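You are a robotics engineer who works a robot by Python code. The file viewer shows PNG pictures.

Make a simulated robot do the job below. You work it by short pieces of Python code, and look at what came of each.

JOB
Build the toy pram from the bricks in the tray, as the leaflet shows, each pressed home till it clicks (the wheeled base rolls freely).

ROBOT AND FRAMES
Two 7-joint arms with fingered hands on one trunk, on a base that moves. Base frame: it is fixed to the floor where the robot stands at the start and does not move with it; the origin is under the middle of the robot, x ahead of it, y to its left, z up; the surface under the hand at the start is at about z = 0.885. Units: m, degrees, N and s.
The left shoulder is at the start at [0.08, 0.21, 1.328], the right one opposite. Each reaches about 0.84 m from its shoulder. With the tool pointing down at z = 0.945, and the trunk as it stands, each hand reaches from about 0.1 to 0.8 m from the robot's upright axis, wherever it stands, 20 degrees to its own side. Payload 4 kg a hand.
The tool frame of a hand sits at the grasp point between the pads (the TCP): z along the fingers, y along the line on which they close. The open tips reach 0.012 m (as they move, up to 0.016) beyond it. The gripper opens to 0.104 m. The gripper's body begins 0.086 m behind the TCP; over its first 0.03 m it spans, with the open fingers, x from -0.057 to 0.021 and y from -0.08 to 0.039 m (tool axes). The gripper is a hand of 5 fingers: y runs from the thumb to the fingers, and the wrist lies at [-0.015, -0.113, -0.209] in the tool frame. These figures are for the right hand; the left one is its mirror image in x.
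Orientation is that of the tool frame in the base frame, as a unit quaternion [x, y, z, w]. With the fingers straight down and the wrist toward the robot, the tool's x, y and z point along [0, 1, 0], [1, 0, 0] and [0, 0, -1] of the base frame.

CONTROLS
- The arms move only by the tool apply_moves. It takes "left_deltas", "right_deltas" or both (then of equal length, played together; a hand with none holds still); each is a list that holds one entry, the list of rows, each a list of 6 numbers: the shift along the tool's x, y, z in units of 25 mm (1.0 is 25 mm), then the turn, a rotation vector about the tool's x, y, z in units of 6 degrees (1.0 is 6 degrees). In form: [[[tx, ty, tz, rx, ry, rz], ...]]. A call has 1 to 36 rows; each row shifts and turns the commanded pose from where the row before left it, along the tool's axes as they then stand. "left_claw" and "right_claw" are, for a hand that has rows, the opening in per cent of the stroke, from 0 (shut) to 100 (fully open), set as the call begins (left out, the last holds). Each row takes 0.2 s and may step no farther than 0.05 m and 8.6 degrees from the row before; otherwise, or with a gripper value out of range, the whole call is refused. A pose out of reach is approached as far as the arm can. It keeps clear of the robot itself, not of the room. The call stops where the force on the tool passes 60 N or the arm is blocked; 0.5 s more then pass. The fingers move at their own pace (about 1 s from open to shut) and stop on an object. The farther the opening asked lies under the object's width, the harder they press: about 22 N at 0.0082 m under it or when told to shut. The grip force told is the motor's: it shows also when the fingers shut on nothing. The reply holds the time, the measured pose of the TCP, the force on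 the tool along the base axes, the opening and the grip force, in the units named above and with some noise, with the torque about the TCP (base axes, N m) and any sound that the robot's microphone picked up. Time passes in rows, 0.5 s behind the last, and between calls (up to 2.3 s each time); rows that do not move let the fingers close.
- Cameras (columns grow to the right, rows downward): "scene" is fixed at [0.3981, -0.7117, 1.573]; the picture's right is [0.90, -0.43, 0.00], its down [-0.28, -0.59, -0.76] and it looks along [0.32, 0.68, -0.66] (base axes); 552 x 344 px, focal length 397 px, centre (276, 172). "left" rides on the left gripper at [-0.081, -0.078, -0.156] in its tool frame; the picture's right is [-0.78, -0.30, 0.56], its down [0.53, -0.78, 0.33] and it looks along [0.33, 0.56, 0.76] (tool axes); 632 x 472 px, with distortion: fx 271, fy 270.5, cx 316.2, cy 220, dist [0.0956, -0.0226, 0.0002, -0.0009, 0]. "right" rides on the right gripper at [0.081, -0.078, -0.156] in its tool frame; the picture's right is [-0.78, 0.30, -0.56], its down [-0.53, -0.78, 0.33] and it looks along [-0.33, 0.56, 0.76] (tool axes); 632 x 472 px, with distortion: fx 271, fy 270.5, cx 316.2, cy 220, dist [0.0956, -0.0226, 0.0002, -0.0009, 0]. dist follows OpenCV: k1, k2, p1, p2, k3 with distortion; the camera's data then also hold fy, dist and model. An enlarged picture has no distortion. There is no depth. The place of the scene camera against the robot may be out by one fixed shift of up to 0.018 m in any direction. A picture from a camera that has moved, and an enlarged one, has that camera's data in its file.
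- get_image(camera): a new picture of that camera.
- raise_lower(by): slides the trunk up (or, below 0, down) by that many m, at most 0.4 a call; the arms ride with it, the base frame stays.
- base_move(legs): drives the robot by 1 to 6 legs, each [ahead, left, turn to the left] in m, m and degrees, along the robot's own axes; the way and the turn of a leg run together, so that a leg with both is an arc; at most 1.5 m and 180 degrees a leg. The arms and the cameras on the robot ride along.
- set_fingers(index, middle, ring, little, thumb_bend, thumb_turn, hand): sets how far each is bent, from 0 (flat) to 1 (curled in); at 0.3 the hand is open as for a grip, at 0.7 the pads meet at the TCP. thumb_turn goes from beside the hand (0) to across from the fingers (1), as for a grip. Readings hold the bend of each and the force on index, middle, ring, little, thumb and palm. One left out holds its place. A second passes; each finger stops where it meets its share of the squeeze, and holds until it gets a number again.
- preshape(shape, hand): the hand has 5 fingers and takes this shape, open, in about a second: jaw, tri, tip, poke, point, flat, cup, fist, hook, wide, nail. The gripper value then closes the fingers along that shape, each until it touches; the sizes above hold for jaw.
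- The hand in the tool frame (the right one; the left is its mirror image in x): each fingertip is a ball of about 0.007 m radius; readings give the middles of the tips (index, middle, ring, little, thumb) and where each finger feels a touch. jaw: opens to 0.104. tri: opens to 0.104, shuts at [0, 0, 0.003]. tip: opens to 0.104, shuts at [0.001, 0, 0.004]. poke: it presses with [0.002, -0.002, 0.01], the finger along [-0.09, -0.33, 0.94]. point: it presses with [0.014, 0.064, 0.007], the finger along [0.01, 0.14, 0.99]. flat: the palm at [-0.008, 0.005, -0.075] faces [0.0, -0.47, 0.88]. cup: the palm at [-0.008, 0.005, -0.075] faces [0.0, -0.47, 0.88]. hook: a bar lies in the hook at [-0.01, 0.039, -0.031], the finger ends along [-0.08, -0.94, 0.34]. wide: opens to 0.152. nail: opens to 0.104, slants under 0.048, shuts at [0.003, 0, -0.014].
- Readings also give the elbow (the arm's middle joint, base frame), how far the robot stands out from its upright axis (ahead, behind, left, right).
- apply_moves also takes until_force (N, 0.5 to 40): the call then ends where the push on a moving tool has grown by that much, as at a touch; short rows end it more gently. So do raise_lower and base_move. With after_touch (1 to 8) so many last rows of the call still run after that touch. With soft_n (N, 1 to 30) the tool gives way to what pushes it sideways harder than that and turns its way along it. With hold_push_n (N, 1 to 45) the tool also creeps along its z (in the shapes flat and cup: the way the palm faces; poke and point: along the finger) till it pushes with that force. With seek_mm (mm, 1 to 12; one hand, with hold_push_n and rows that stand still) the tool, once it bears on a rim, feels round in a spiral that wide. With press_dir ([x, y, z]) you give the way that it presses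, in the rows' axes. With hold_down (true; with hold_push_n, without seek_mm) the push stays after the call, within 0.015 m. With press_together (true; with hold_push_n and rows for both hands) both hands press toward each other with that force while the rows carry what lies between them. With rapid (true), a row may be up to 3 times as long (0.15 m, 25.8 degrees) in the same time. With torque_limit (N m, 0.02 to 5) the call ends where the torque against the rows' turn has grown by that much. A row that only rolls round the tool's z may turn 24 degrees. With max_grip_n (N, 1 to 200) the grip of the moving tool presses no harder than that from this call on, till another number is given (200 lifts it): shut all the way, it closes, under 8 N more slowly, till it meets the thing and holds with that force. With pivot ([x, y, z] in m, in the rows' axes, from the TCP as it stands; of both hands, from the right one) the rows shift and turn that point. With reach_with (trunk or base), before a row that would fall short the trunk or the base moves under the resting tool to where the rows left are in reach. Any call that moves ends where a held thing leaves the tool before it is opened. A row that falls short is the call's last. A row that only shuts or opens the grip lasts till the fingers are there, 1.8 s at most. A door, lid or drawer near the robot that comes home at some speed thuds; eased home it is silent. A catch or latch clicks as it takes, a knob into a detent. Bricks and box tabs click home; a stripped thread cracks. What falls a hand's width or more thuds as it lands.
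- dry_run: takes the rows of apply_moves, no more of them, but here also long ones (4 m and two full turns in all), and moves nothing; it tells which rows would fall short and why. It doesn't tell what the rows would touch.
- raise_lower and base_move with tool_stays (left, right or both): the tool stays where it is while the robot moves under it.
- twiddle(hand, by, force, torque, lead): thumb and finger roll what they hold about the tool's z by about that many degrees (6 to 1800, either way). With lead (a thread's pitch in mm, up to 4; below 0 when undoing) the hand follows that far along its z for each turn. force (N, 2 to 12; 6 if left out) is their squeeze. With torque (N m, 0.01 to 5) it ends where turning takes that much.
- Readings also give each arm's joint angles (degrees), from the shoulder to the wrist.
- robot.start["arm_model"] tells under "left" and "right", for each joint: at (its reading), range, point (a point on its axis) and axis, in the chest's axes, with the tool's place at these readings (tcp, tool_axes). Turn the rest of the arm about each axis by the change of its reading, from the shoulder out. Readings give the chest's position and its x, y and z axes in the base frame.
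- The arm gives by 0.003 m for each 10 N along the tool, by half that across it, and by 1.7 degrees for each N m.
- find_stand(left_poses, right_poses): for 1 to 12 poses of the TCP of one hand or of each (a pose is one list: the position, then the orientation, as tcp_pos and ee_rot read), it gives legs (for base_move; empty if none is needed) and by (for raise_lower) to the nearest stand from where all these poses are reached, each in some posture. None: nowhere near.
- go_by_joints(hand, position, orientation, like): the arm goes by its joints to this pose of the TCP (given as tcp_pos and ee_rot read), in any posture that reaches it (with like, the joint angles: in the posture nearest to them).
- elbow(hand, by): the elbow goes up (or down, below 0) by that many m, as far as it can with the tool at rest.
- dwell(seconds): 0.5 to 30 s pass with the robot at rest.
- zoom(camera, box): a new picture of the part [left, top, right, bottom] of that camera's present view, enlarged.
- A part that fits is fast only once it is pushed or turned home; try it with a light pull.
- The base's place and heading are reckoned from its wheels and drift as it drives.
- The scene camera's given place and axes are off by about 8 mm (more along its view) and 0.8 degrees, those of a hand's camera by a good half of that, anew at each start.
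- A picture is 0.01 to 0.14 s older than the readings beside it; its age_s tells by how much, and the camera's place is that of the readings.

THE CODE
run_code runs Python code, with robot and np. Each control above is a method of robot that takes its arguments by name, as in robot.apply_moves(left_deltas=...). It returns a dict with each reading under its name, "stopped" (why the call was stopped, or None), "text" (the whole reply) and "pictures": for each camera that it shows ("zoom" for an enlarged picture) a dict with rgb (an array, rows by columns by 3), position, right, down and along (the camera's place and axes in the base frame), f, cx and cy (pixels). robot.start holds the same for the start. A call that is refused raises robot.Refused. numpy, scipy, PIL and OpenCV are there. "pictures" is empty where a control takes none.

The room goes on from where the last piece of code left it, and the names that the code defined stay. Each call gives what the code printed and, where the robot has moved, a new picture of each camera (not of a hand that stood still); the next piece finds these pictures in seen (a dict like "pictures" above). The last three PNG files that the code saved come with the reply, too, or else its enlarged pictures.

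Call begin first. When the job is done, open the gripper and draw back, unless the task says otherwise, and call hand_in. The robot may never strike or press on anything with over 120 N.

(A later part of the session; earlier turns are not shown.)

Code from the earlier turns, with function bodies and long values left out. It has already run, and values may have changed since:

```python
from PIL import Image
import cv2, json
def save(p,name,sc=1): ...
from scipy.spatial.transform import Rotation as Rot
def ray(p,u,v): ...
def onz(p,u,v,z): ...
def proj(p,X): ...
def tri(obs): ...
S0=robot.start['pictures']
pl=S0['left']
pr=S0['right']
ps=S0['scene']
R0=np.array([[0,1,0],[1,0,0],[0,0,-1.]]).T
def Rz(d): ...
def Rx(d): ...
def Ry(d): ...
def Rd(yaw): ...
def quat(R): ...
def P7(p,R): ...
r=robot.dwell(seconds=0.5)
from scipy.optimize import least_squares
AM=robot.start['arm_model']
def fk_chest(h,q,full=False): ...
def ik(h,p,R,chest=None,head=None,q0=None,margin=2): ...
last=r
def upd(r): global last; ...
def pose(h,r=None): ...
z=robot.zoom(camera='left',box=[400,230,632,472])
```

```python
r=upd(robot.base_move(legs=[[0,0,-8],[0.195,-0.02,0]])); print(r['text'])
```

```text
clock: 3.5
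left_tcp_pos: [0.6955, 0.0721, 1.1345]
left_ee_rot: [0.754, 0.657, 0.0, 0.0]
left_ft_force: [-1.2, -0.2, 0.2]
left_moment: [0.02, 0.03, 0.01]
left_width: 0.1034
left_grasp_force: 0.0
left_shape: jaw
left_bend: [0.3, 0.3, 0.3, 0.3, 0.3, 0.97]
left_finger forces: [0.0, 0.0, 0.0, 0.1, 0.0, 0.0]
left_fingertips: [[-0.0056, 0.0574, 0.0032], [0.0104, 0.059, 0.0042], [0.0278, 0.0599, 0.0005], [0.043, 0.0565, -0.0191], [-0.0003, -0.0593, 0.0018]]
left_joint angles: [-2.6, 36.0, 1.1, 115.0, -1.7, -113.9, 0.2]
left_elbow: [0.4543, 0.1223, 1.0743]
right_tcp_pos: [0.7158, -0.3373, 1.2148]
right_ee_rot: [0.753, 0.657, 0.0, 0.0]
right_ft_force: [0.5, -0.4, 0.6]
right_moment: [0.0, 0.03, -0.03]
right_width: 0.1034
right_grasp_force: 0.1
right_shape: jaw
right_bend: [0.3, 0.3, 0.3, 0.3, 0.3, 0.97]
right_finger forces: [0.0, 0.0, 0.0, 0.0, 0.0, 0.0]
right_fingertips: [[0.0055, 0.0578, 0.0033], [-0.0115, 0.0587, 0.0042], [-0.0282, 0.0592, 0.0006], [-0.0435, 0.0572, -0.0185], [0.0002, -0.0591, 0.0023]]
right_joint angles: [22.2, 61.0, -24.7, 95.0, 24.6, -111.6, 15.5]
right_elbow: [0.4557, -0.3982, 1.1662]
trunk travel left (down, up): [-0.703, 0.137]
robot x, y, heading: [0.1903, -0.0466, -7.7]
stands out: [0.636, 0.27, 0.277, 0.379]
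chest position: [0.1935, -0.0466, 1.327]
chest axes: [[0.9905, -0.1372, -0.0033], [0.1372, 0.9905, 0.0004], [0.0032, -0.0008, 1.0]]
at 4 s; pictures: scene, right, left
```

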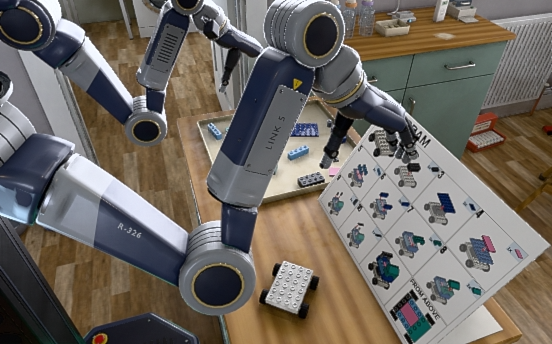

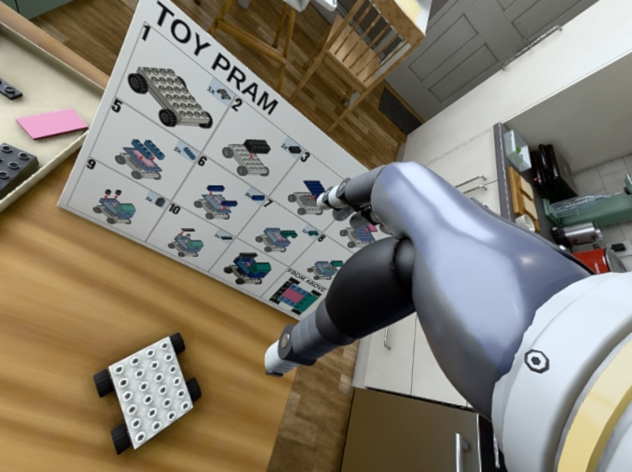

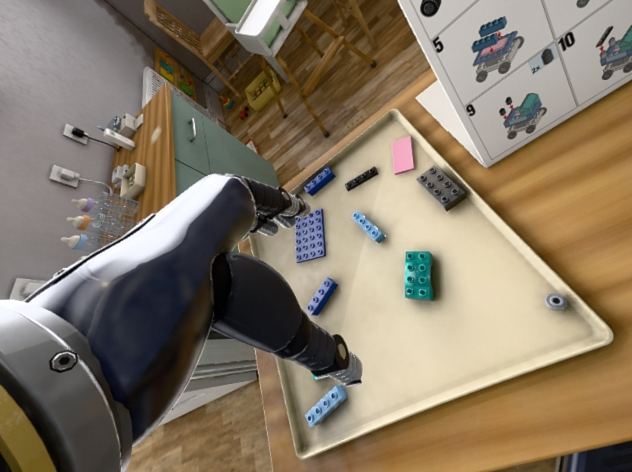

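```python
from scipy.spatial.transform import Slerp
def rows_to(p0,Ra,p1,Rb,step=0.03,rstep=7.0,nmin=1):
    p0=np.array(p0,float);p1=np.array(p1,float)
    rv=Rot.from_matrix(Ra.T@Rb).as_rotvec(); ang=np.degrees(np.linalg.norm(rv))
    n=max(nmin,int(np.ceil(np.linalg.norm(p1-p0)/step-1e-9)),int(np.ceil(ang/rstep-1e-9)))
    rows=[];Rc=Ra.copy()
    for i in range(n):
        rows.append([float(x) for x in np.r_[Rc.T@(p1-p0)/n/0.025,np.degrees(rv/n)/6]])
        Rc=Rc@Rot.from_rotvec(rv/n).as_matrix()
    return rows
Z6=[0.0]*6
def mv(h,rows,claw=None,**kw):
    a={h+'_deltas':[rows]}
    if claw is not None: a[h+'_claw']=claw
    r=upd(robot.apply_moves(**a,**kw))
    if r['stopped']: print('STOPPED',r['stopped'])
    return r
def perr(h,p,R):
    pm,Rm=pose(h); return (pm-np.array(p))*1000,np.degrees(Rot.from_matrix(Rm@R.T).as_rotvec())
def goto(h,p,R=None,step=0.03,rstep=7.0,claw=None,fix=0,quiet=False,**kw):
    p0,Ra=pose(h)
    if R is None: R=Ra
    rows=rows_to(p0,Ra,p,R,step,rstep)
    while rows:
        r=mv(h,rows[:36],claw,**kw); rows=rows[36:]
        if r['stopped']: return r
    for k in range(fix):
        e,a=perr(h,p,R)
        if np.linalg.norm(e)<0.4 and np.linalg.norm(a)<0.25: break
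        if np.linalg.norm(e)>10: break
        p0,Ra=pose(h); r=mv(h,rows_to(p0,Ra,p,R,step,rstep)+[Z6])
    if not quiet:
        e,a=perr(h,p,R); print(h,'err mm',e.round(1),'deg',a.round(2),'F',last[h+'_ft_force'],'elb',last[h+'_elbow'],'q',last[h+'_joint angles'])
    return r
print(r['left_ee_rot'],r['left_tcp_pos'])
r=goto('right',[0.68,-0.36,1.06],Rd(-8))
print(r['text'])
for i in range(4):
    r=upd(robot.dwell(seconds=0.5)); p=robot.get_image(camera='right')['pictures']['right']; print(r['right_tcp_pos'],r['right_ee_rot'],p['position'],p['along'],p['right'])
```

```text
[0.754, 0.657, 0.0, 0.0] [0.6955, 0.0721, 1.1345]
right err mm [-2.8 -1.3  0.2] deg [0.09 0.08 0.05] F [-0.5, -0.5, -0.4] elb [0.344, -0.3622, 1.0676] q [32.3, 31.6, -30.1, 103.8, 15.8, -93.3, 5.6]
clock: 5.9
left_tcp_pos: [0.695, 0.0722, 1.1345]
left_ee_rot: [0.754, 0.657, 0.0, 0.0]
left_ft_force: [0.2, -0.2, 0.2]
left_moment: [-0.02, -0.02, 0.0]
left_width: 0.1034
left_grasp_force: 0.0
left_shape: jaw
left_bend: [0.3, 0.3, 0.3, 0.3, 0.3, 0.97]
left_finger forces: [0.0, 0.1, 0.0, 0.1, 0.0, 0.0]
left_fingertips: [[-0.0056, 0.0574, 0.0032], [0.0104, 0.059, 0.0042], [0.0278, 0.0599, 0.0005], [0.043, 0.0565, -0.0191], [-0.0003, -0.0593, 0.0018]]
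left_joint angles: [-2.6, 36.0, 1.1, 114.9, -1.7, -113.9, 0.2]
left_elbow: [0.455, 0.1223, 1.0732]
right_tcp_pos: [0.6772, -0.3613, 1.0602]
right_ee_rot: [0.754, 0.656, 0.0, -0.001]
right_ft_force: [-0.5, -0.5, -0.4]
right_moment: [0.02, 0.01, 0.01]
right_width: 0.1036
right_grasp_force: 0.0
right_shape: jaw
right_bend: [0.3, 0.3, 0.3, 0.3, 0.3, 0.97]
right_finger forces: [0.1, 0.0, 0.1, 0.0, 0.1, 0.0]
right_fingertips: [[0.0055, 0.0578, 0.0033], [-0.0115, 0.0587, 0.0042], [-0.0282, 0.0592, 0.0006], [-0.0435, 0.0572, -0.0185], [0.0002, -0.0591, 0.0023]]
right_joint angles: [32.3, 31.6, -30.1, 103.8, 15.8, -93.3, 5.6]
right_elbow: [0.344, -0.3622, 1.0676]
right joints allow a turn about the tool's z of: [60.0, -190.0]
trunk travel left (down, up): [-0.703, 0.137]
robot x, y, heading: [0.1902, -0.0466, -7.7]
stands out: [0.602, 0.27, 0.277, 0.353]
chest position: [0.1927, -0.0482, 1.3277]
chest axes: [[0.9905, -0.1372, -0.0025], [0.1372, 0.9905, 0.0003], [0.0024, -0.0006, 1.0]]
[0.6772, -0.3614, 1.0602] [0.754, 0.656, 0.0, -0.001] [ 0.612  -0.2706  1.2182] [ 0.5041 -0.4067 -0.762 ] [ 0.1868 -0.81    0.5558]
[0.6772, -0.3614, 1.0601] [0.754, 0.656, 0.0, -0.001] [ 0.612  -0.2706  1.2182] [ 0.504  -0.4066 -0.762 ] [ 0.1869 -0.81    0.5558]
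[0.6772, -0.3613, 1.0601] [0.754, 0.656, 0.0, -0.001] [ 0.612  -0.2706  1.2182] [ 0.504  -0.4066 -0.7621] [ 0.1869 -0.81    0.5558]
[0.6772, -0.3613, 1.0601] [0.754, 0.656, 0.0, -0.001] [ 0.612  -0.2706  1.2182] [ 0.504  -0.4066 -0.762 ] [ 0.1869 -0.81    0.5558]
at 8 s; pictures: scene, right
```

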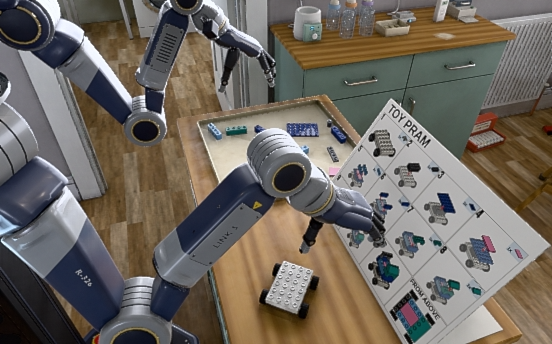

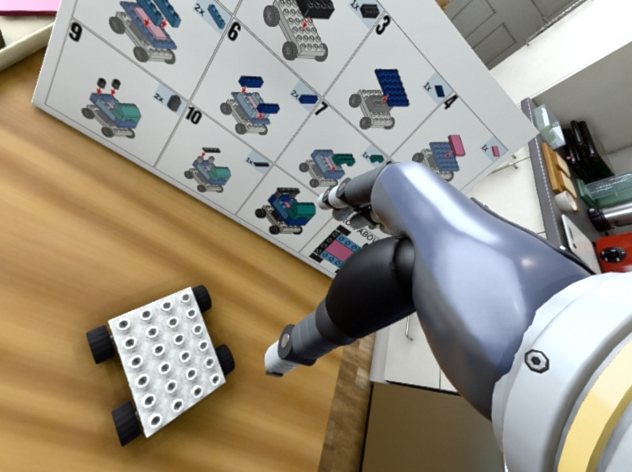

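```python
SZ={'scene':(552,344),'left':(632,472),'right':(632,472)}
CAMT={}
for h in ['left','right']:
    p=robot.get_image(camera=h)['pictures'][h]; upd(robot.dwell(seconds=0.5)); P,R=pose(h)
    print(h,R.T@(p['position']-P),R.T@np.array([p['right'],p['down'],p['along']]).T)
    CAMT[h]=(R.T@(p['position']-P),R.T@np.array([p['right'],p['down'],p['along']]).T)
def nomcam(h):
    if h=='scene': return S0['scene']
    P,R=pose(h); t,Q=CAMT[h]; A=R@Q
    return {**{k:v for k,v in S0[h].items() if k!='rgb'},'position':P+R@t,'right':A[:,0],'down':A[:,1],'along':A[:,2]}
def look(cam,X,rad=0.06,name=None,sc=1.5):
    p=nomcam(cam); X=np.array(X,float)
    d=X-p['position']; d/=np.linalg.norm(d); a=np.cross(d,p['down']); a/=np.linalg.norm(a); b=np.cross(d,a)
    uv=proj(p,[X+rad*(np.cos(t)*a+np.sin(t)*b) for t in np.linspace(0,6.28,16)])
    W,H=SZ[cam]; c=(uv.min(0)+uv.max(0))/2; s=max((uv.max(0)-uv.min(0))/[W,H]); s=min(max(s,1/6.),1)
    l=np.clip(c[0]-s*W/2,0,W-s*W); t=np.clip(c[1]-s*H/2,0,H-s*H)
    z=robot.zoom(camera=cam,box=[float(l),float(t),float(l+s*W),float(t+s*H)])['pictures']['zoom']
    z['cam']=cam
    if cam!='scene': z['tcp']=pose(cam)
    if name: save(z,name,sc)
    return z
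car0=np.array([0.615,-0.32,0.905])
zr=look('right',car0,0.06,'a.png'); zs=look('scene',car0,0.06,'b.png')
print({k:v for k,v in zr.items() if k!='rgb'})
def blobs(z,amin=30,amax=2500):
    g=cv2.cvtColor(z['rgb'],cv2.COLOR_RGB2GRAY); g=cv2.GaussianBlur(g,(0,0),0.8)
    loc=cv2.dilate(g,np.ones((31,31),np.uint8))
    m=(g<0.74*loc).astype(np.uint8)
    cs,_=cv2.findContours(m,cv2.RETR_LIST,cv2.CHAIN_APPROX_NONE); out=[]
    for c in cs:
        a=cv2.contourArea(c)
        if a<amin or a>amax or len(c)<8: continue
        e=cv2.fitEllipse(c); ea=np.pi*e[1][0]*e[1][1]/4
        if abs(a/ea-1)<0.06 and e[1][0]/e[1][1]>0.4 and m[int(np.clip(e[0][1],0,m.shape[0]-1)),int(np.clip(e[0][0],0,m.shape[1]-1))]: out.append([*e[0],*e[1]])
    return np.array(out)
for z in [zr,zs]:
    b=blobs(z); print(len(b)); print(np.array([onz(z,u,v,0.91) for u,v,_,_ in b])[:,:2].T)
```

```text
left [-0.0802 -0.0762 -0.1553] [[-0.7764  0.535   0.3332]
 [-0.2977 -0.7773  0.5541]
 [ 0.5554  0.331   0.7628]]
right [ 0.081  -0.0774 -0.1579] [[-0.7756 -0.5355 -0.334 ]
 [ 0.2963 -0.7762  0.5566]
 [-0.5573  0.3327  0.7607]]
{'position': array([ 0.612 , -0.2706,  1.2182]), 'right': array([ 0.1869, -0.81  ,  0.5558]), 'down': array([-0.8433, -0.4225, -0.3322]), 'along': array([ 0.504 , -0.4066, -0.762 ]), 'f': 876.6, 'cx': 788.1, 'cy': -200.6, 'age_s': 0.016, 'cam': 'right', 'tcp': (array([ 0.6772, -0.3613,  1.0601]), array([[ 0.1383,  0.9904, -0.0013],
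       [ 0.9904, -0.1383,  0.0015],
       [ 0.0013, -0.0015, -1.    ]]))}
24
[[ 0.5675  0.5788  0.5798  0.59    0.591   0.6012  0.592   0.6023  0.6033  0.6135  0.6043  0.6145  0.6156  0.6257  0.6166  0.6267  0.6278  0.638   0.6288
   0.639   0.6502  0.64    0.6512  0.6625]
 [-0.3297 -0.3419 -0.3185 -0.3542 -0.3307 -0.3664 -0.3072 -0.343  -0.3195 -0.3552 -0.296  -0.3318 -0.3083 -0.344  -0.2848 -0.3205 -0.2971 -0.3328 -0.2736
  -0.3093 -0.3216 -0.2859 -0.2982 -0.3104]]
24
[[ 0.5969  0.5861  0.5753  0.6086  0.5645  0.5978  0.587   0.6202  0.5761  0.6094  0.5986  0.6319  0.5878  0.621   0.6102  0.6434  0.5994  0.6326  0.6218
   0.6551  0.611   0.6442  0.6334  0.6226]
 [-0.3721 -0.3604 -0.3487 -0.3613 -0.337  -0.3496 -0.3379 -0.3505 -0.3261 -0.3388 -0.3271 -0.3397 -0.3153 -0.328  -0.3163 -0.3289 -0.3046 -0.3172 -0.3055
  -0.3181 -0.2938 -0.3064 -0.2947 -0.2829]]
at 9 s; pictures: scene, a.png, b.png
```

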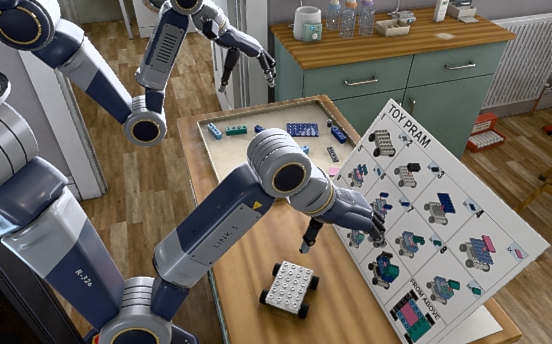

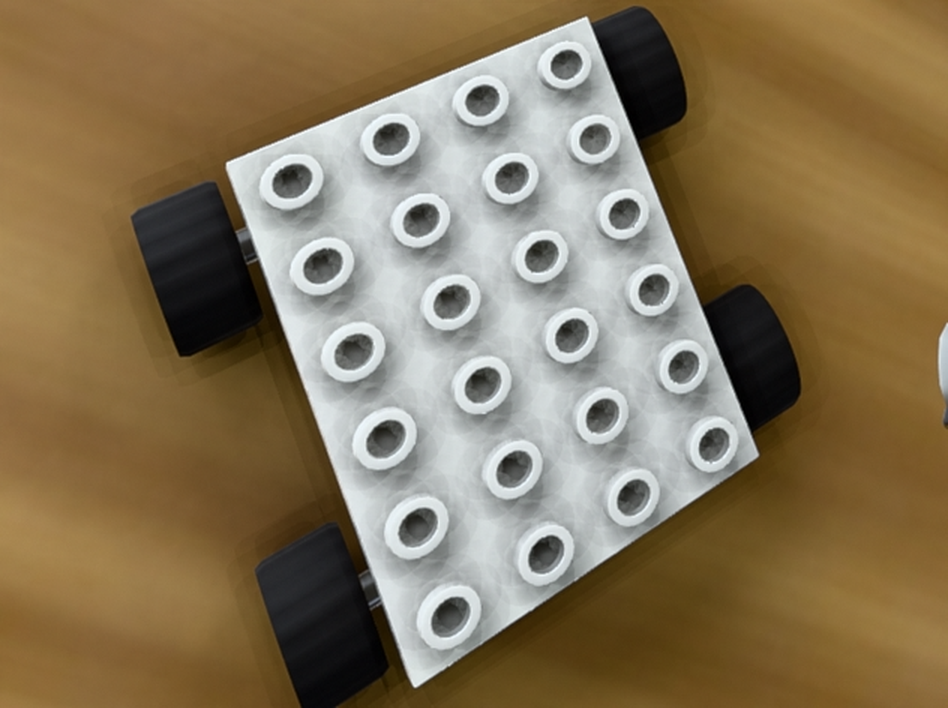

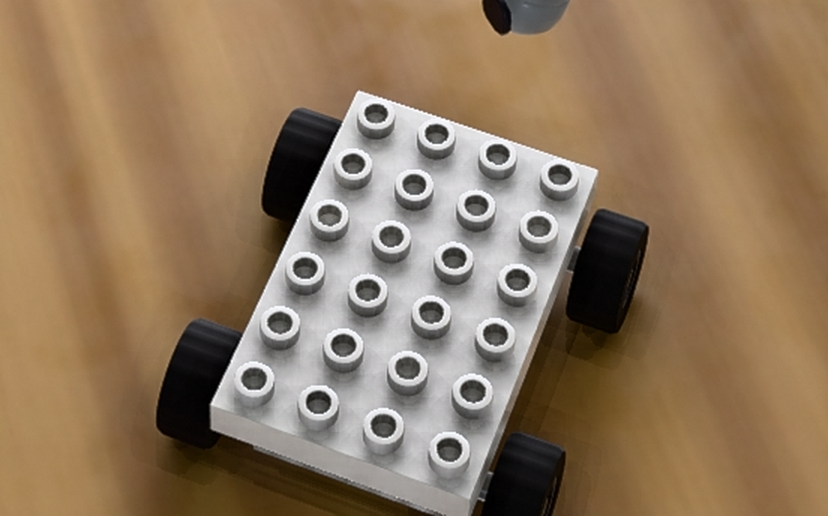

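```python
CAL=[]
def calview(h,p,R):
    q,e=ik(h,p,R)
    if e>1: print('unreach',e); return
    goto(h,p,R,quiet=True); upd(robot.dwell(seconds=0.5))
    z=look(h,car0,0.068); b=blobs(z); z['b']=b; z['cmd']=(np.array(p),R); z['q']=last[h+'_joint angles']; z['chest']=last['chest position']
    P,Rm=pose(h); e,a=perr(h,p,R)
    print(len(b),'err',e.round(1),a.round(2),'camrel',(Rm.T@(z['position']-P)*1000).round(1),last[h+'_elbow'],last['chest position'])
    CAL.append(z)
for p,R in [([0.66,-0.36,1.0],Rd(-8)),([0.65,-0.36,0.98],Rd(20)),([0.68,-0.33,0.98],Rd(41)),([0.69,-0.31,1.03],Rd(60)),([0.66,-0.35,1.0],Rz(30)@Ry(-20)@R0),([0.63,-0.37,1.0],Rz(0)@Rx(20)@R0),([0.63,-0.38,0.98],Rd(-35)),([0.60,-0.39,1.0],Rd(-60)),([0.64,-0.38,1.0],Rz(-20)@Ry(-25)@R0),([0.66,-0.36,1.0],Rz(0)@Rx(-15)@R0),([0.66,-0.36,1.0],Rd(-8))]:
    calview('right',p,R)
```

```text
24 err [-0.3  0.1  1.8] [ 0.01  0.16 -0.03] camrel [  82.1  -77.4 -156.4] [0.2974, -0.3332, 1.0391] [0.1925, -0.0482, 1.3277]
24 err [ 0.5  0.1 -1.6] [-0.23 -0.12 -0.21] camrel [  82.1  -77.1 -156.2] [0.293, -0.3447, 1.0425] [0.1925, -0.0483, 1.3282]
24 err [-0.1  0.9 -0.2] [ 0.05  0.1  -0.03] camrel [  80.5  -77.1 -156.5] [0.3301, -0.378, 1.0632] [0.1928, -0.0484, 1.3282]
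24 err [ 0.6 -0.2  1.4] [-0.28 -0.16 -0.13] camrel [  82.1  -78.  -156.8] [0.3782, -0.3974, 1.0995] [0.193, -0.0484, 1.3282]
24 err [-1.2 -1.5  0.3] [ 0.27 -0.08  0.24] camrel [  82.8  -75.9 -155. ] [0.2695, -0.3218, 1.0344] [0.1926, -0.0459, 1.3284]
24 err [ 0.   1.9 -1. ] [ 0.03  0.2  -0.21] camrel [  80.8  -77.6 -156. ] [0.2801, -0.3374, 1.0353] [0.1938, -0.0468, 1.3281]
24 err [-0.2 -0.5 -0.9] [ 0.15 -0.05  0.44] camrel [  83.2  -77.1 -156.3] [0.2697, -0.307, 1.0325] [0.1938, -0.0464, 1.3281]
24 err [1.5 0.2 0.1] [-0.44 -0.12 -0.2 ] camrel [  80.2  -78.9 -157.6] [0.2865, -0.3091, 1.0342] [0.1938, -0.0464, 1.3281]
24 err [-0.3  0.3 -1. ] [ 0.3   0.07 -0.12] camrel [  82.5  -77.8 -157.7] [0.193, -0.2282, 1.0343] [0.1934, -0.0462, 1.3281]
24 err [-0.2 -0.9  0.4] [-0.11 -0.02 -0.16] camrel [  81.3  -78.8 -156.7] [0.2953, -0.3233, 1.0354] [0.1938, -0.0464, 1.3278]
24 err [-0.4 -0.5  0.5] [-0.01 -0.16  0.05] camrel [  81.8  -77.9 -156.5] [0.2973, -0.3264, 1.038] [0.1939, -0.0466, 1.3278]
at 30 s; pictures: scene, right, 076_zoom.png, 079_zoom.png, 082_zoom.png
```

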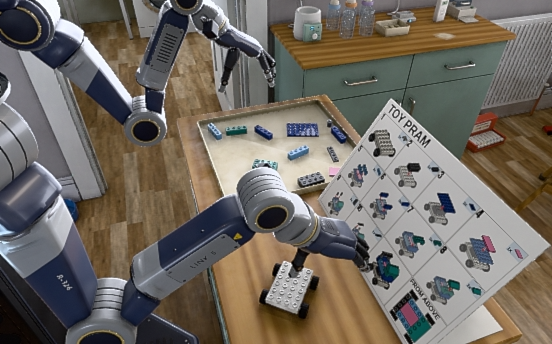

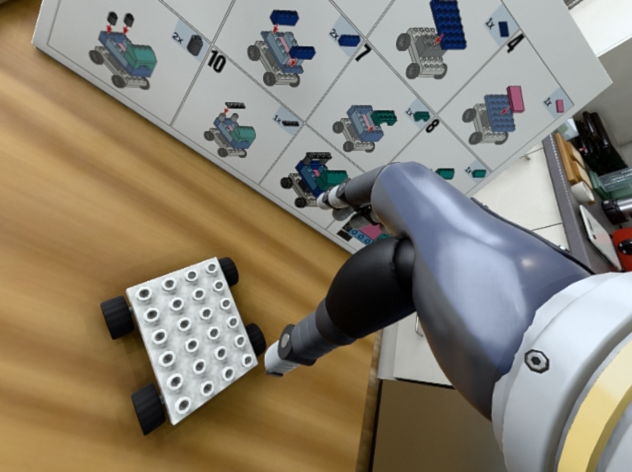

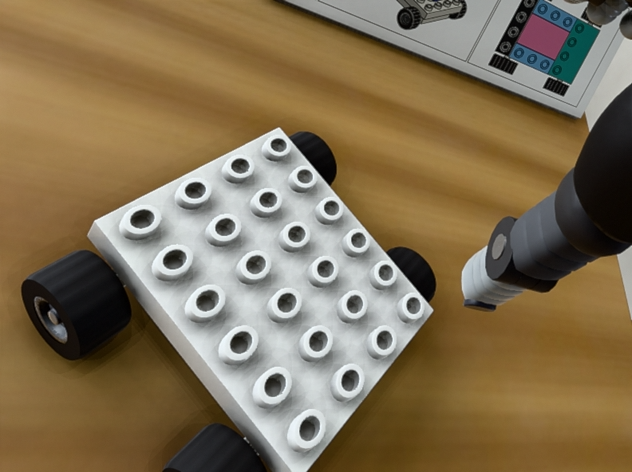

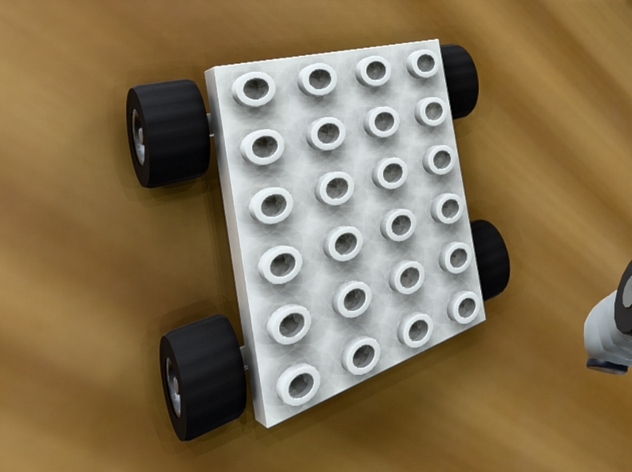

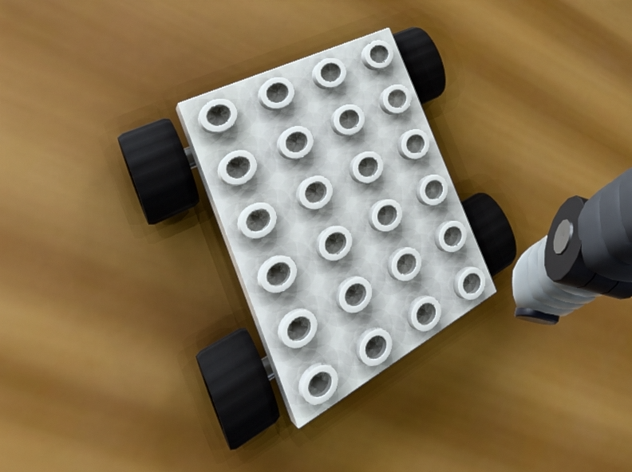

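```python
PIT=0.016
GRID=np.array([[(i-2.5)*PIT,(j-1.5)*PIT,0] for i in range(6) for j in range(4)])
def Rv(v): return Rot.from_rotvec(v).as_matrix()
def camR(p):
    A=np.array([p['right'],p['down'],p['along']]).T; U,_,V=np.linalg.svd(A); return U@V
def assign(z):
    W=np.array([onz(z,u,v,0.91) for u,v,_,_ in z['b']]); c=W.mean(0)
    L=(W-c)@Rz(42.5); i=np.round(L[:,0]/PIT/ (np.ptp(L[:,0])/0.08)+2.5).clip(0,5).astype(int); j=np.round(L[:,1]/PIT/(np.ptp(L[:,1])/0.048)+1.5).clip(0,3).astype(int)
    idx=i*4+j; assert len(set(idx))==24,idx
    z['idx']=idx
def pj(z,C,A,X):
    c=(X-C)@A; return np.stack([z['cx']+z['f']*c[:,0]/c[:,2],z['cy']+z['f']*c[:,1]/c[:,2]],1)
for z in CAL: assign(z)
def fitcal(views,mode):
    hs=sorted(set(z['cam'] for z in views))
    def res(x,split=False):
        X=(GRID*x[4])@Rz(x[3]).T+x[:3]; out=[]
        for z in views:
            k=5+6*hs.index(z['cam']); t=x[k:k+3]; w=x[k+3:k+6]
            if mode=='cam': C0,A0=z['position'],camR(z)
            else:
                P,R=z['tcp']; C0=P+R@CAMT[z['cam']][0]; A0=R@CAMT[z['cam']][1]
            C=C0+A0@t; A=A0@Rv(w)
            d=(pj(z,C,A,X[z['idx']])-z['b'][:,:2])/z['f']*np.linalg.norm(C-x[:3])*1000
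            out.append(d)
        return out if split else np.concatenate(out).ravel()
    s=least_squares(res,np.r_[car0,42,1,np.zeros(6*len(hs))],x_scale='jac')
    print(mode,s.x,'rms',np.sqrt(np.mean(s.fun**2)))
    print(np.array([np.r_[d.mean(0),d.std(0)] for d in res(s.x,True)]).round(2))
    return s.x
xc=fitcal(CAL,'cam'); xt=fitcal(CAL,'tcp')
```

```text
cam [ 0.6129 -0.3206  0.9218 42.3097  0.9923  0.0022  0.007  -0.0006  0.0148  0.0036  0.0112] rms 0.6492862619998132
[[-0.47  1.54  0.16  0.14]
 [ 0.05  0.24  0.14  0.07]
 [-1.27 -0.34  0.24  0.12]
 [ 0.56 -0.15  0.26  0.23]
 [ 0.68  0.52  0.06  0.16]
 [-0.15 -0.31  0.09  0.24]
 [ 0.53  0.28  0.18  0.07]
 [-0.81 -0.4   0.04  0.15]
 [ 0.79  0.26  0.07  0.18]
 [-0.04 -0.97  0.08  0.21]
 [ 0.08 -0.6   0.1   0.11]]
tcp [ 0.6133 -0.3216  0.9211 42.476   1.006   0.0006  0.0013 -0.001  -0.0048  0.0064 -0.0046] rms 0.5338732056474373
[[-0.58 -0.1   0.05  0.09]
 [-0.11  0.61  0.08  0.18]
 [-0.12  0.73  0.07  0.13]
 [-0.21 -0.06  0.05  0.05]
 [ 0.04 -0.95  0.21  0.24]
 [ 0.89  0.12  0.1   0.05]
 [-0.46 -1.14  0.11  0.14]
 [ 0.19  0.91  0.05  0.09]
 [ 0.54  0.37  0.02  0.14]
 [ 0.04 -0.23  0.05  0.08]
 [-0.21 -0.26  0.04  0.05]]
at 30 s; pictures: none, as the robot has not moved
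```

```python
CARP=np.array([0.6131,-0.3212,0.9213]); CARY=42.4
def pnp(z):
    X=GRID@Rz(CARY).T+CARP; assign(z); C0,A0=z['position'],camR(z)
    s=least_squares(lambda x:(pj(z,C0+x[:3],A0@Rv(x[3:]),X[z['idx']])-z['b'][:,:2]).ravel(),np.zeros(6),x_scale='jac')
    return C0+s.x[:3],A0@Rv(s.x[3:]),np.sqrt(np.mean(s.fun**2))
def gauge(h,tag=''):
    z=look(h,car0,0.068); z['b']=blobs(z); C,A,rms=pnp(z)
    # car centre in camera frame -> expressed along base axes
    print(tag,'car rel cam',(camR(z)@(A.T@(CARP-C))*1000).round(2),'fixedaxes',(Afix@(A.T@(CARP-C))*1000).round(2),'tcp',last[h+'_tcp_pos'],'rms',round(rms,2))
Afix=camR(CAL[-1])
gauge('right')
for i in range(3): mv('right',[Z6]); gauge('right','null')
for i in range(2): mv('right',[[0.04,0,0,0,0,0]]); gauge('right','+x1')
for i in range(2): mv('right',[[-0.04,0,0,0,0,0]]); gauge('right','-x1')
for i in range(2): mv('right',[[0,0.02,0,0,0,0]]); gauge('right','+y.5')
mv('right',[[0,0,0.4,0,0,0]]); gauge('right','z10')
mv('right',[[0,0,-0.4,0,0,0]]); gauge('right','z-10')
Image.new('RGB',(8,8)).save('n.png')
```

```text
car rel cam [  20.95  -49.36 -236.91] fixedaxes [  20.95  -49.36 -236.91] tcp [0.6596, -0.3605, 1.0005] rms 0.08
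null car rel cam [  21.01  -49.46 -236.92] fixedaxes [  21.01  -49.41 -236.94] tcp [0.6595, -0.3605, 1.0005] rms 0.07
null car rel cam [  20.99  -49.45 -236.9 ] fixedaxes [  20.99  -49.39 -236.92] tcp [0.6595, -0.3605, 1.0005] rms 0.07
null car rel cam [  20.98  -49.44 -236.9 ] fixedaxes [  20.98  -49.37 -236.92] tcp [0.6595, -0.3605, 1.0005] rms 0.07
+x1 car rel cam [  20.74  -50.58 -236.25] fixedaxes [  20.36  -50.29 -236.34] tcp [0.6602, -0.3594, 1.0009] rms 0.07
+x1 car rel cam [  20.76  -52.3  -236.46] fixedaxes [  20.68  -51.82 -236.57] tcp [0.6597, -0.3591, 0.9995] rms 0.08
-x1 car rel cam [  20.51  -51.06 -236.82] fixedaxes [  20.01  -50.63 -236.96] tcp [0.6611, -0.3582, 1.0007] rms 0.08
-x1 car rel cam [  20.68  -49.81 -236.24] fixedaxes [  20.29  -49.6  -236.31] tcp [0.6592, -0.3607, 1.0007] rms 0.07
+y.5 car rel cam [  20.66  -49.69 -236.16] fixedaxes [  20.29  -49.57 -236.22] tcp [0.6592, -0.3607, 1.0006] rms 0.07
+y.5 car rel cam [  20.67  -49.8  -236.17] fixedaxes [  20.31  -49.66 -236.23] tcp [0.6593, -0.3606, 1.0008] rms 0.07
z10 car rel cam [  20.15  -49.89 -225.89] fixedaxes [  19.95  -49.91 -225.9 ] tcp [0.6614, -0.3592, 0.9888] rms 0.07
z-10 car rel cam [  19.98  -50.34 -236.39] fixedaxes [  19.52  -49.72 -236.56] tcp [0.661, -0.3597, 0.9992] rms 0.08
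at 35 s; pictures: scene, n.png
```

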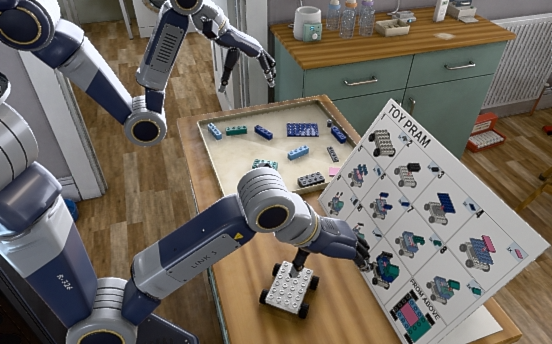

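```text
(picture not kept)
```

```python
def chk(h,p,R):
    q,e=ik(h,p,R); C=np.array(last['chest axes']).T; pts=fk_chest(h,q,True)[2]
    print(h,'res',round(e,1),'q',q.round(0),'elb',(C@pts[3]+last['chest position']).round(3),'wrist',(C@pts[5]+last['chest position']).round(3))
RPARK=(np.array([0.56,-0.58,1.02]),Rd(-20))
chk('right',*RPARK)
goto('right',[0.62,-0.42,1.04],Rd(-10)); goto('right',*RPARK)
goto('left',[0.70,-0.12,1.08],Rd(-30))
for p,R in [([0.66,-0.28,1.02],Rd(-48)),([0.64,-0.30,0.98],Rd(-48)),([0.63,-0.31,0.98],Rd(-80)),([0.67,-0.32,1.0],Rd(-100)),([0.65,-0.31,1.0],Rz(-60)@Ry(-20)@R0),([0.64,-0.29,1.0],Rz(-48)@Rx(20)@R0),([0.64,-0.28,0.98],Rd(-20)),([0.62,-0.27,1.0],Rd(0)),([0.64,-0.28,1.0],Rz(-30)@Ry(-25)@R0),([0.66,-0.29,1.0],Rz(-48)@Rx(-15)@R0),([0.65,-0.29,1.0],Rd(-48))]:
    calview('left',p,R)
save(CAL[-1],'a.png')
```

```text
right res 0.0 q [ 55.  27. -12.  96.  23. -89. -25.] elb [ 0.29  -0.372  1.051] wrist [ 0.448 -0.555  1.229]
right err mm [ 0.5 -0.5  0.9] deg [0.1  0.24 0.18] F [-0.3, 0.5, 0.1] elb [0.2975, -0.3422, 1.0409] q [40.2, 22.4, -21.8, 109.7, 17.4, -93.7, -8.3]
right err mm [ 1.1 -0.1 -1.4] deg [ 0.1  -0.35  0.05] F [0.0, 0.8, 0.7] elb [0.287, -0.3729, 1.0507] q [56.3, 26.6, -12.1, 96.7, 24.1, -89.2, -24.6]
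left err mm [-0.9  1.3  1.4] deg [-0.16  0.04  0.16] F [-0.2, 0.2, 0.2] elb [0.4398, 0.0812, 1.0732] q [-18.9, 36.1, -7.9, 96.9, 1.8, -95.6, 5.8]
24 err [ 0.3  0.2 -1.9] [ 0.11  0.04 -0.42] camrel [ -80.5  -78.5 -154.1] [0.4406, 0.0367, 1.0904] [0.1934, -0.0492, 1.3278]
24 err [ 0.6  1.3 -0.6] [0.21 0.08 0.2 ] camrel [ -81.4  -78.1 -155.8] [0.4316, 0.037, 1.0826] [0.1932, -0.0491, 1.3278]
24 err [ 0.3 -0.7  1.8] [-0.44 -0.27  0.1 ] camrel [ -81.7  -77.8 -154.1] [0.4518, 0.0387, 1.0974] [0.1934, -0.0491, 1.3278]
24 err [-0.8 -0.8 -1.3] [ 0.38  0.43 -0.1 ] camrel [ -81.7  -79.  -155.8] [0.499, 0.0038, 1.1567] [0.1937, -0.0493, 1.3278]
24 err [ 0.  -0.3  0.6] [ 0.05 -0.34  0.08] camrel [ -80.   -79.2 -154. ] [0.3943, 0.0725, 1.0556] [0.1931, -0.0488, 1.3278]
24 err [-0.2 -0.6 -0.9] [-0.26  0.29 -0.02] camrel [ -80.9  -78.9 -154.6] [0.4149, 0.0161, 1.0862] [0.1911, -0.0491, 1.3283]
24 err [-0.3  2.8  1.2] [ 0.07 -0.09  0.21] camrel [ -80.7  -78.3 -154.5] [0.4014, 0.0201, 1.0759] [0.1929, -0.0481, 1.3275]
24 err [-0.2 -1.7 -2.9] [-0.08 -0.08  0.  ] camrel [ -80.8  -77.4 -156.9] [0.3934, -0.0041, 1.0887] [0.1928, -0.0482, 1.3275]
24 err [-0.4  0.6  2.6] [ 0.2  -0.18 -0.25] camrel [ -81.6  -78.  -153.8] [0.3632, 0.0866, 1.0418] [0.1927, -0.0478, 1.3275]
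24 err [ 0.9 -0.7 -0.5] [-0.19  0.21  0.36] camrel [ -80.2  -77.6 -154.9] [0.4418, 0.0495, 1.0838] [0.1934, -0.048, 1.3275]
24 err [1.  0.6 2. ] [-0.04  0.11 -0.06] camrel [ -81.8  -77.4 -153.4] [0.4359, 0.0382, 1.0827] [0.1931, -0.048, 1.3275]
at 61 s; pictures: scene, right, left, a.png
```

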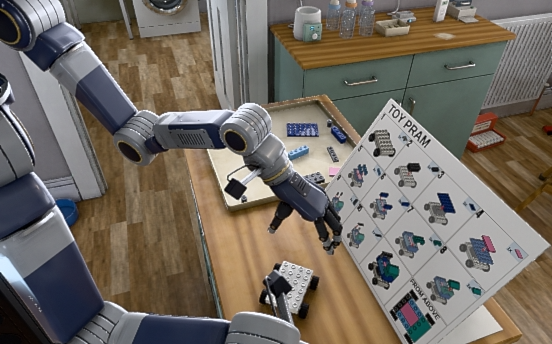

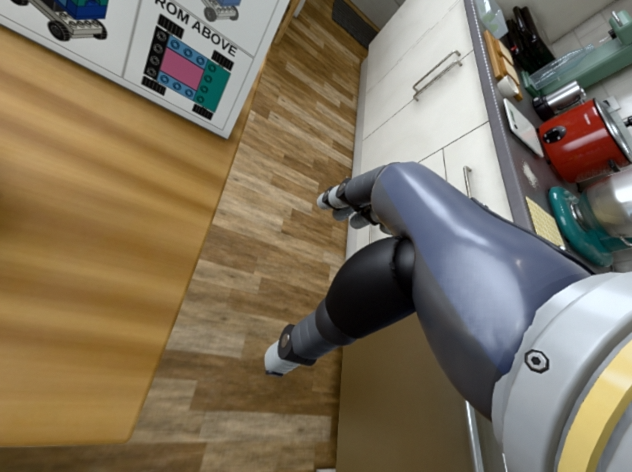

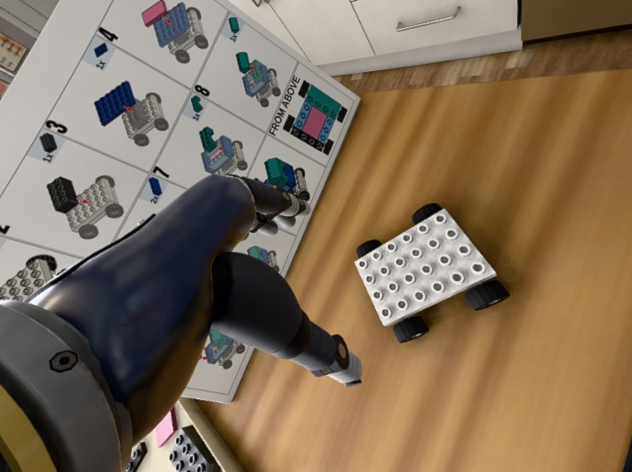

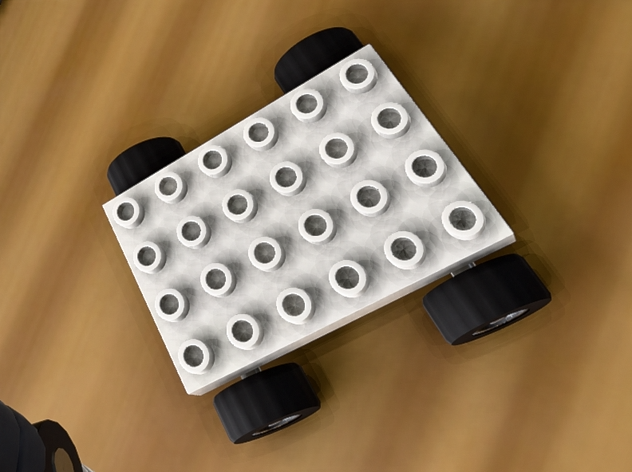

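```python
for z in CAL:
    z['pnp']=pnp(z)
hs=['left','right']
def mounts(x): return {h:(CAMT[h][0]+x[4+6*i:7+6*i],CAMT[h][1]@Rv(x[7+6*i:10+6*i])) for i,h in enumerate(hs)}
def res(x,split=False):
    M=mounts(x); out=[]
    for z in CAL:
        C,A,_=z['pnp']; C=Rz(x[3])@(C-CARP)+CARP+x[:3]; A=Rz(x[3])@A
        t,Q=M[z['cam']]; R=A@Q.T; P=C-R@t; Pm,Rm=z['tcp']
        out.append(np.r_[(P-Pm)*1000/0.6,np.degrees(Rot.from_matrix(R@Rm.T).as_rotvec())/0.15])
    return np.array(out) if split else np.concatenate(out)
s=least_squares(res,np.zeros(16),x_scale='jac'); print(s.x); print((res(s.x,True)*[.6,.6,.6,.15,.15,.15]).round(2))
print('sd',np.sqrt(np.diag(np.linalg.inv(s.jac.T@s.jac))))
MT=mounts(s.x); print(MT)
# same with camera readings
def res2(x,split=False):
    out=[]
    for z in CAL:
        i=hs.index(z['cam']); C,A,_=z['pnp']; C=Rz(x[3])@(C-CARP)+CARP+x[:3]; A=Rz(x[3])@A
        A0=camR(z); Cp=z['position']+A0@x[4+6*i:7+6*i]; Ap=A0@Rv(x[7+6*i:10+6*i])
        out.append(np.r_[(C-Cp)*1000/0.6,np.degrees(Rot.from_matrix(A@Ap.T).as_rotvec())/0.15])
    return np.array(out) if split else np.concatenate(out)
s2=least_squares(res2,np.zeros(16),x_scale='jac'); print(s2.x); print((res2(s2.x,True)*[.6,.6,.6,.15,.15,.15]).std(0),(res(s.x,True)*[.6,.6,.6,.15,.15,.15]).std(0))
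print(np.corrcoef(res2(s2.x,True).T,res(s.x,True).T)[:6,6:].diagonal())
```

```text
[-0.0002 -0.0007 -0.0004  0.0205 -0.0037 -0.0004 -0.0035  0.0026  0.0028  0.0034 -0.0024 -0.0028  0.0011  0.0003  0.0054  0.0001]
[[ 0.07  0.25 -0.53  0.03  0.05  0.13]
 [-0.47  0.11  0.63 -0.1   0.09  0.07]
 [-0.52 -0.5   0.04  0.22  0.12 -0.03]
 [-0.5  -0.43 -0.74  0.27  0.08  0.02]
 [ 0.56  0.81 -0.85  0.07 -0.03  0.01]
 [ 0.36 -0.85 -0.62 -0.14 -0.03 -0.02]
 [ 0.96  0.08  0.41 -0.09 -0.03 -0.14]
 [-0.73 -0.44 -0.06  0.16  0.03  0.01]
 [-0.68 -0.19  0.93 -0.1   0.16 -0.17]
 [ 0.04  0.44  0.17 -0.06 -0.1   0.1 ]
 [ 0.16  0.16  0.28 -0.04  0.1  -0.02]
 [ 0.28  0.24 -0.36  0.03  0.1   0.13]
 [ 0.25 -0.2   0.8  -0.06  0.07  0.04]
 [-0.19 -0.29 -0.01 -0.06  0.11 -0.04]
 [-0.18 -0.06 -0.11 -0.04 -0.06 -0.03]
 [-0.13  0.89 -0.61 -0.03  0.06  0.03]
 [ 0.04  1.05  0.62  0.13 -0.    0.08]
 [ 0.04 -0.53 -0.66 -0.1  -0.04 -0.1 ]
 [ 0.61 -0.05  1.91  0.06 -0.11 -0.04]
 [ 0.87 -0.49 -0.22  0.05 -0.08  0.06]
 [-0.08  0.39  0.37 -0.01 -0.09 -0.04]
 [-0.76 -0.39 -1.39  0.13  0.08 -0.03]]
sd [0.0003 0.0003 0.0006 0.1518 0.0004 0.0003 0.0007 0.0017 0.0013 0.002  0.0003 0.0003 0.0007 0.0017 0.0013 0.002 ]
{'left': (array([-0.0839, -0.0767, -0.1588]), array([[-0.7755,  0.5385,  0.3296],
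       [-0.302 , -0.7749,  0.5553],
       [ 0.5544,  0.331 ,  0.7635]])), 'right': (array([ 0.0786, -0.0801, -0.1568]), array([[-0.7739, -0.5355, -0.338 ],
       [ 0.2932, -0.7761,  0.5584],
       [-0.5613,  0.333 ,  0.7576]]))}
[-0.0003  0.0003 -0.0007 -0.0075 -0.0006 -0.0032 -0.0032  0.0015  0.0053  0.0047  0.0011  0.0032 -0.0006  0.0008  0.0063  0.0001]
[0.5945 0.4853 0.5782 0.0893 0.0782 0.0586] [0.4794 0.4885 0.7137 0.1083 0.0799 0.0776]
[ 0.0943 -0.1155  0.0965  0.8143  0.4359 -0.0256]
at 61 s; pictures: none, as the robot has not moved
```

```python
from scipy.ndimage import map_coordinates
X2=s2.x.copy()
def fixcam(z):
    h=z['cam']
    if h=='scene': z['C'],z['A']=SCN; return z
    i=hs.index(h); A0=camR(z); C1=z['position']+A0@X2[4+6*i:7+6*i]; A1=A0@Rv(X2[7+6*i:10+6*i])
    P,R=z['tcp']; C2=P+R@MT[h][0]; A2=R@MT[h][1]
    z['C']=(C1+C2)/2; z['A']=A1@Rv(Rot.from_matrix(A1.T@A2).as_rotvec()/2); return z
CARP=CARP+np.array([-0.00025,-0.0002,-0.00055])
zs['b']=blobs(zs); C,A,rms=pnp(zs); print(C,zs['position'],np.degrees(Rot.from_matrix(A@camR(zs).T).as_rotvec()),rms); SCN=(C,A)
for z in CAL: z['C'],z['A'],_=pnp(z)
def prep(z,sig):
    k=('g',sig)
    if k not in z:
        im=np.sqrt(z['rgb'].astype(np.float32)+4)*16
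        im=cv2.GaussianBlur(im,(0,0),sig)
        z[k]=(cv2.Sobel(im,cv2.CV_32F,1,0,ksize=3)/8,cv2.Sobel(im,cv2.CV_32F,0,1,ksize=3)/8)
    return z[k]
def samp(im,uv):
    sh=uv.shape[:-1]; u=uv.reshape(-1,2).astype(np.float32); n=len(u); pad=(-n)%1000
    u=np.concatenate([u,np.zeros((pad,2),np.float32)]).reshape(-1,1000,2)
    return cv2.remap(im,u[...,0],u[...,1],cv2.INTER_LINEAR,borderValue=0).reshape(-1,im.shape[2])[:n].reshape(*sh,-1)
def gscore(z,X,T,sig=1.0):
    uv=pj(z,z['C'],z['A'],X); t=pj(z,z['C'],z['A'],X+T*1e-4)-uv; t/=np.linalg.norm(t,axis=1)[:,None]+1e-12; n=t[:,::-1]*[1,-1]
    gx,gy=prep(z,sig); return np.linalg.norm(samp(gx,uv)*n[:,:1]+samp(gy,uv)*n[:,1:],axis=1)
th=np.linspace(0,2*np.pi,24,endpoint=False); CIR=np.stack([np.cos(th),np.sin(th),0*th],1); CT=np.stack([-np.sin(th),np.cos(th),0*th],1)
Rc=Rz(CARY)
def W(X): return X@Rc.T+CARP
rs=np.arange(2.0,5.6,0.1)
sc=[np.mean([gscore(z,W((GRID[:,None]+CIR*r/1000).reshape(-1,3)),np.tile(CT,(24,1))@Rc.T).mean() for z in CAL]) for r in rs]
print(np.c_[rs,sc].round(1).T)
def rect(a,b,zz,n=20):
    s=np.linspace(-.9,.9,n); o=np.ones(n)
    X=np.concatenate([np.c_[a*s,b*o,zz*o],np.c_[a*s,-b*o,zz*o],np.c_[a*o,b*s,zz*o],np.c_[-a*o,b*s,zz*o]])
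    T=np.concatenate([np.tile([1.,0,0],(2*n,1)),np.tile([0,1.,0],(2*n,1))]); return X,T
best=[]
for g in np.arange(0,0.8,0.1):
    for zz in np.arange(2.5,5.5,0.1):
        X,T=rect(.048-g/1000,.032-g/1000,-zz/1000); best.append((np.mean([gscore(z,W(X),T@Rc.T).mean() for z in CAL]),g,zz))
print(sorted(best)[::-1][:4])
zz=np.arange(6,30,0.4); print(np.c_[zz,[np.mean([gscore(z,W(rect(.0478,.0318,-k/1000)[0]),T@Rc.T).mean() for z in CAL]) for k in zz]].round(1).T)
```

```text
[ 0.3906 -0.704   1.5858] [ 0.3981 -0.7117  1.573 ] [-0.1044 -0.4936 -0.574 ] 0.052457517164060184
[[ 2.   2.1  2.2  2.3  2.4  2.5  2.6  2.7  2.8  2.9  3.   3.1  3.2  3.3  3.4  3.5  3.6  3.7  3.8  3.9  4.   4.1  4.2  4.3  4.4  4.5  4.6  4.7  4.8  4.9  5.
   5.1  5.2  5.3  5.4  5.5]
 [ 7.4 10.  13.8 18.9 24.9 31.6 38.1 43.6 47.  47.6 45.2 40.3 33.5 26.  18.8 12.5  7.7  4.4  3.   2.9  3.7  5.5  7.8 10.4 13.  15.1 16.5 16.8 16.1 14.5 12.4
  10.1  8.   6.6  5.7  5.4]]
[(np.float64(50.20624312120688), np.float64(0.1), np.float64(4.100000000000001)), (np.float64(50.14057747890759), np.float64(0.1), np.float64(4.200000000000001)), (np.float64(50.00446561153969), np.float64(0.1), np.float64(4.000000000000002)), (np.float64(49.788396790545455), np.float64(0.1), np.float64(4.300000000000002))]
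[[ 6.   6.4  6.8  7.2  7.6  8.   8.4  8.8  9.2  9.6 10.  10.4 10.8 11.2 11.6 12.  12.4 12.8 13.2 13.6 14.  14.4 14.8 15.2 15.6 16.  16.4 16.8 17.2 17.6 18.
  18.4 18.8 19.2 19.6 20.  20.4 20.8 21.2 21.6 22.  22.4 22.8 23.2 23.6 24.  24.4 24.8 25.2 25.6 26.  26.4 26.8 27.2 27.6 28.  28.4 28.8 29.2 29.6]
 [21.5 18.5 16.7 15.7 15.  14.5 14.1 13.8 13.5 13.3 13.2 13.3 13.5 13.7 14.2 14.7 15.5 16.5 17.5 18.5 19.  19.  18.5 17.7 16.9 16.  15.2 14.5 13.8 13.2 12.6
  12.1 11.6 11.1 10.6 10.3 10.   9.8  9.6  9.4  9.2  8.9  8.6  8.3  8.1  7.8  7.6  7.5  7.4  7.4  7.3  7.3  7.4  7.4  7.3  7.1  6.9  6.8  6.7  6.7]]
at 61 s; pictures: none, as the robot has not moved
```

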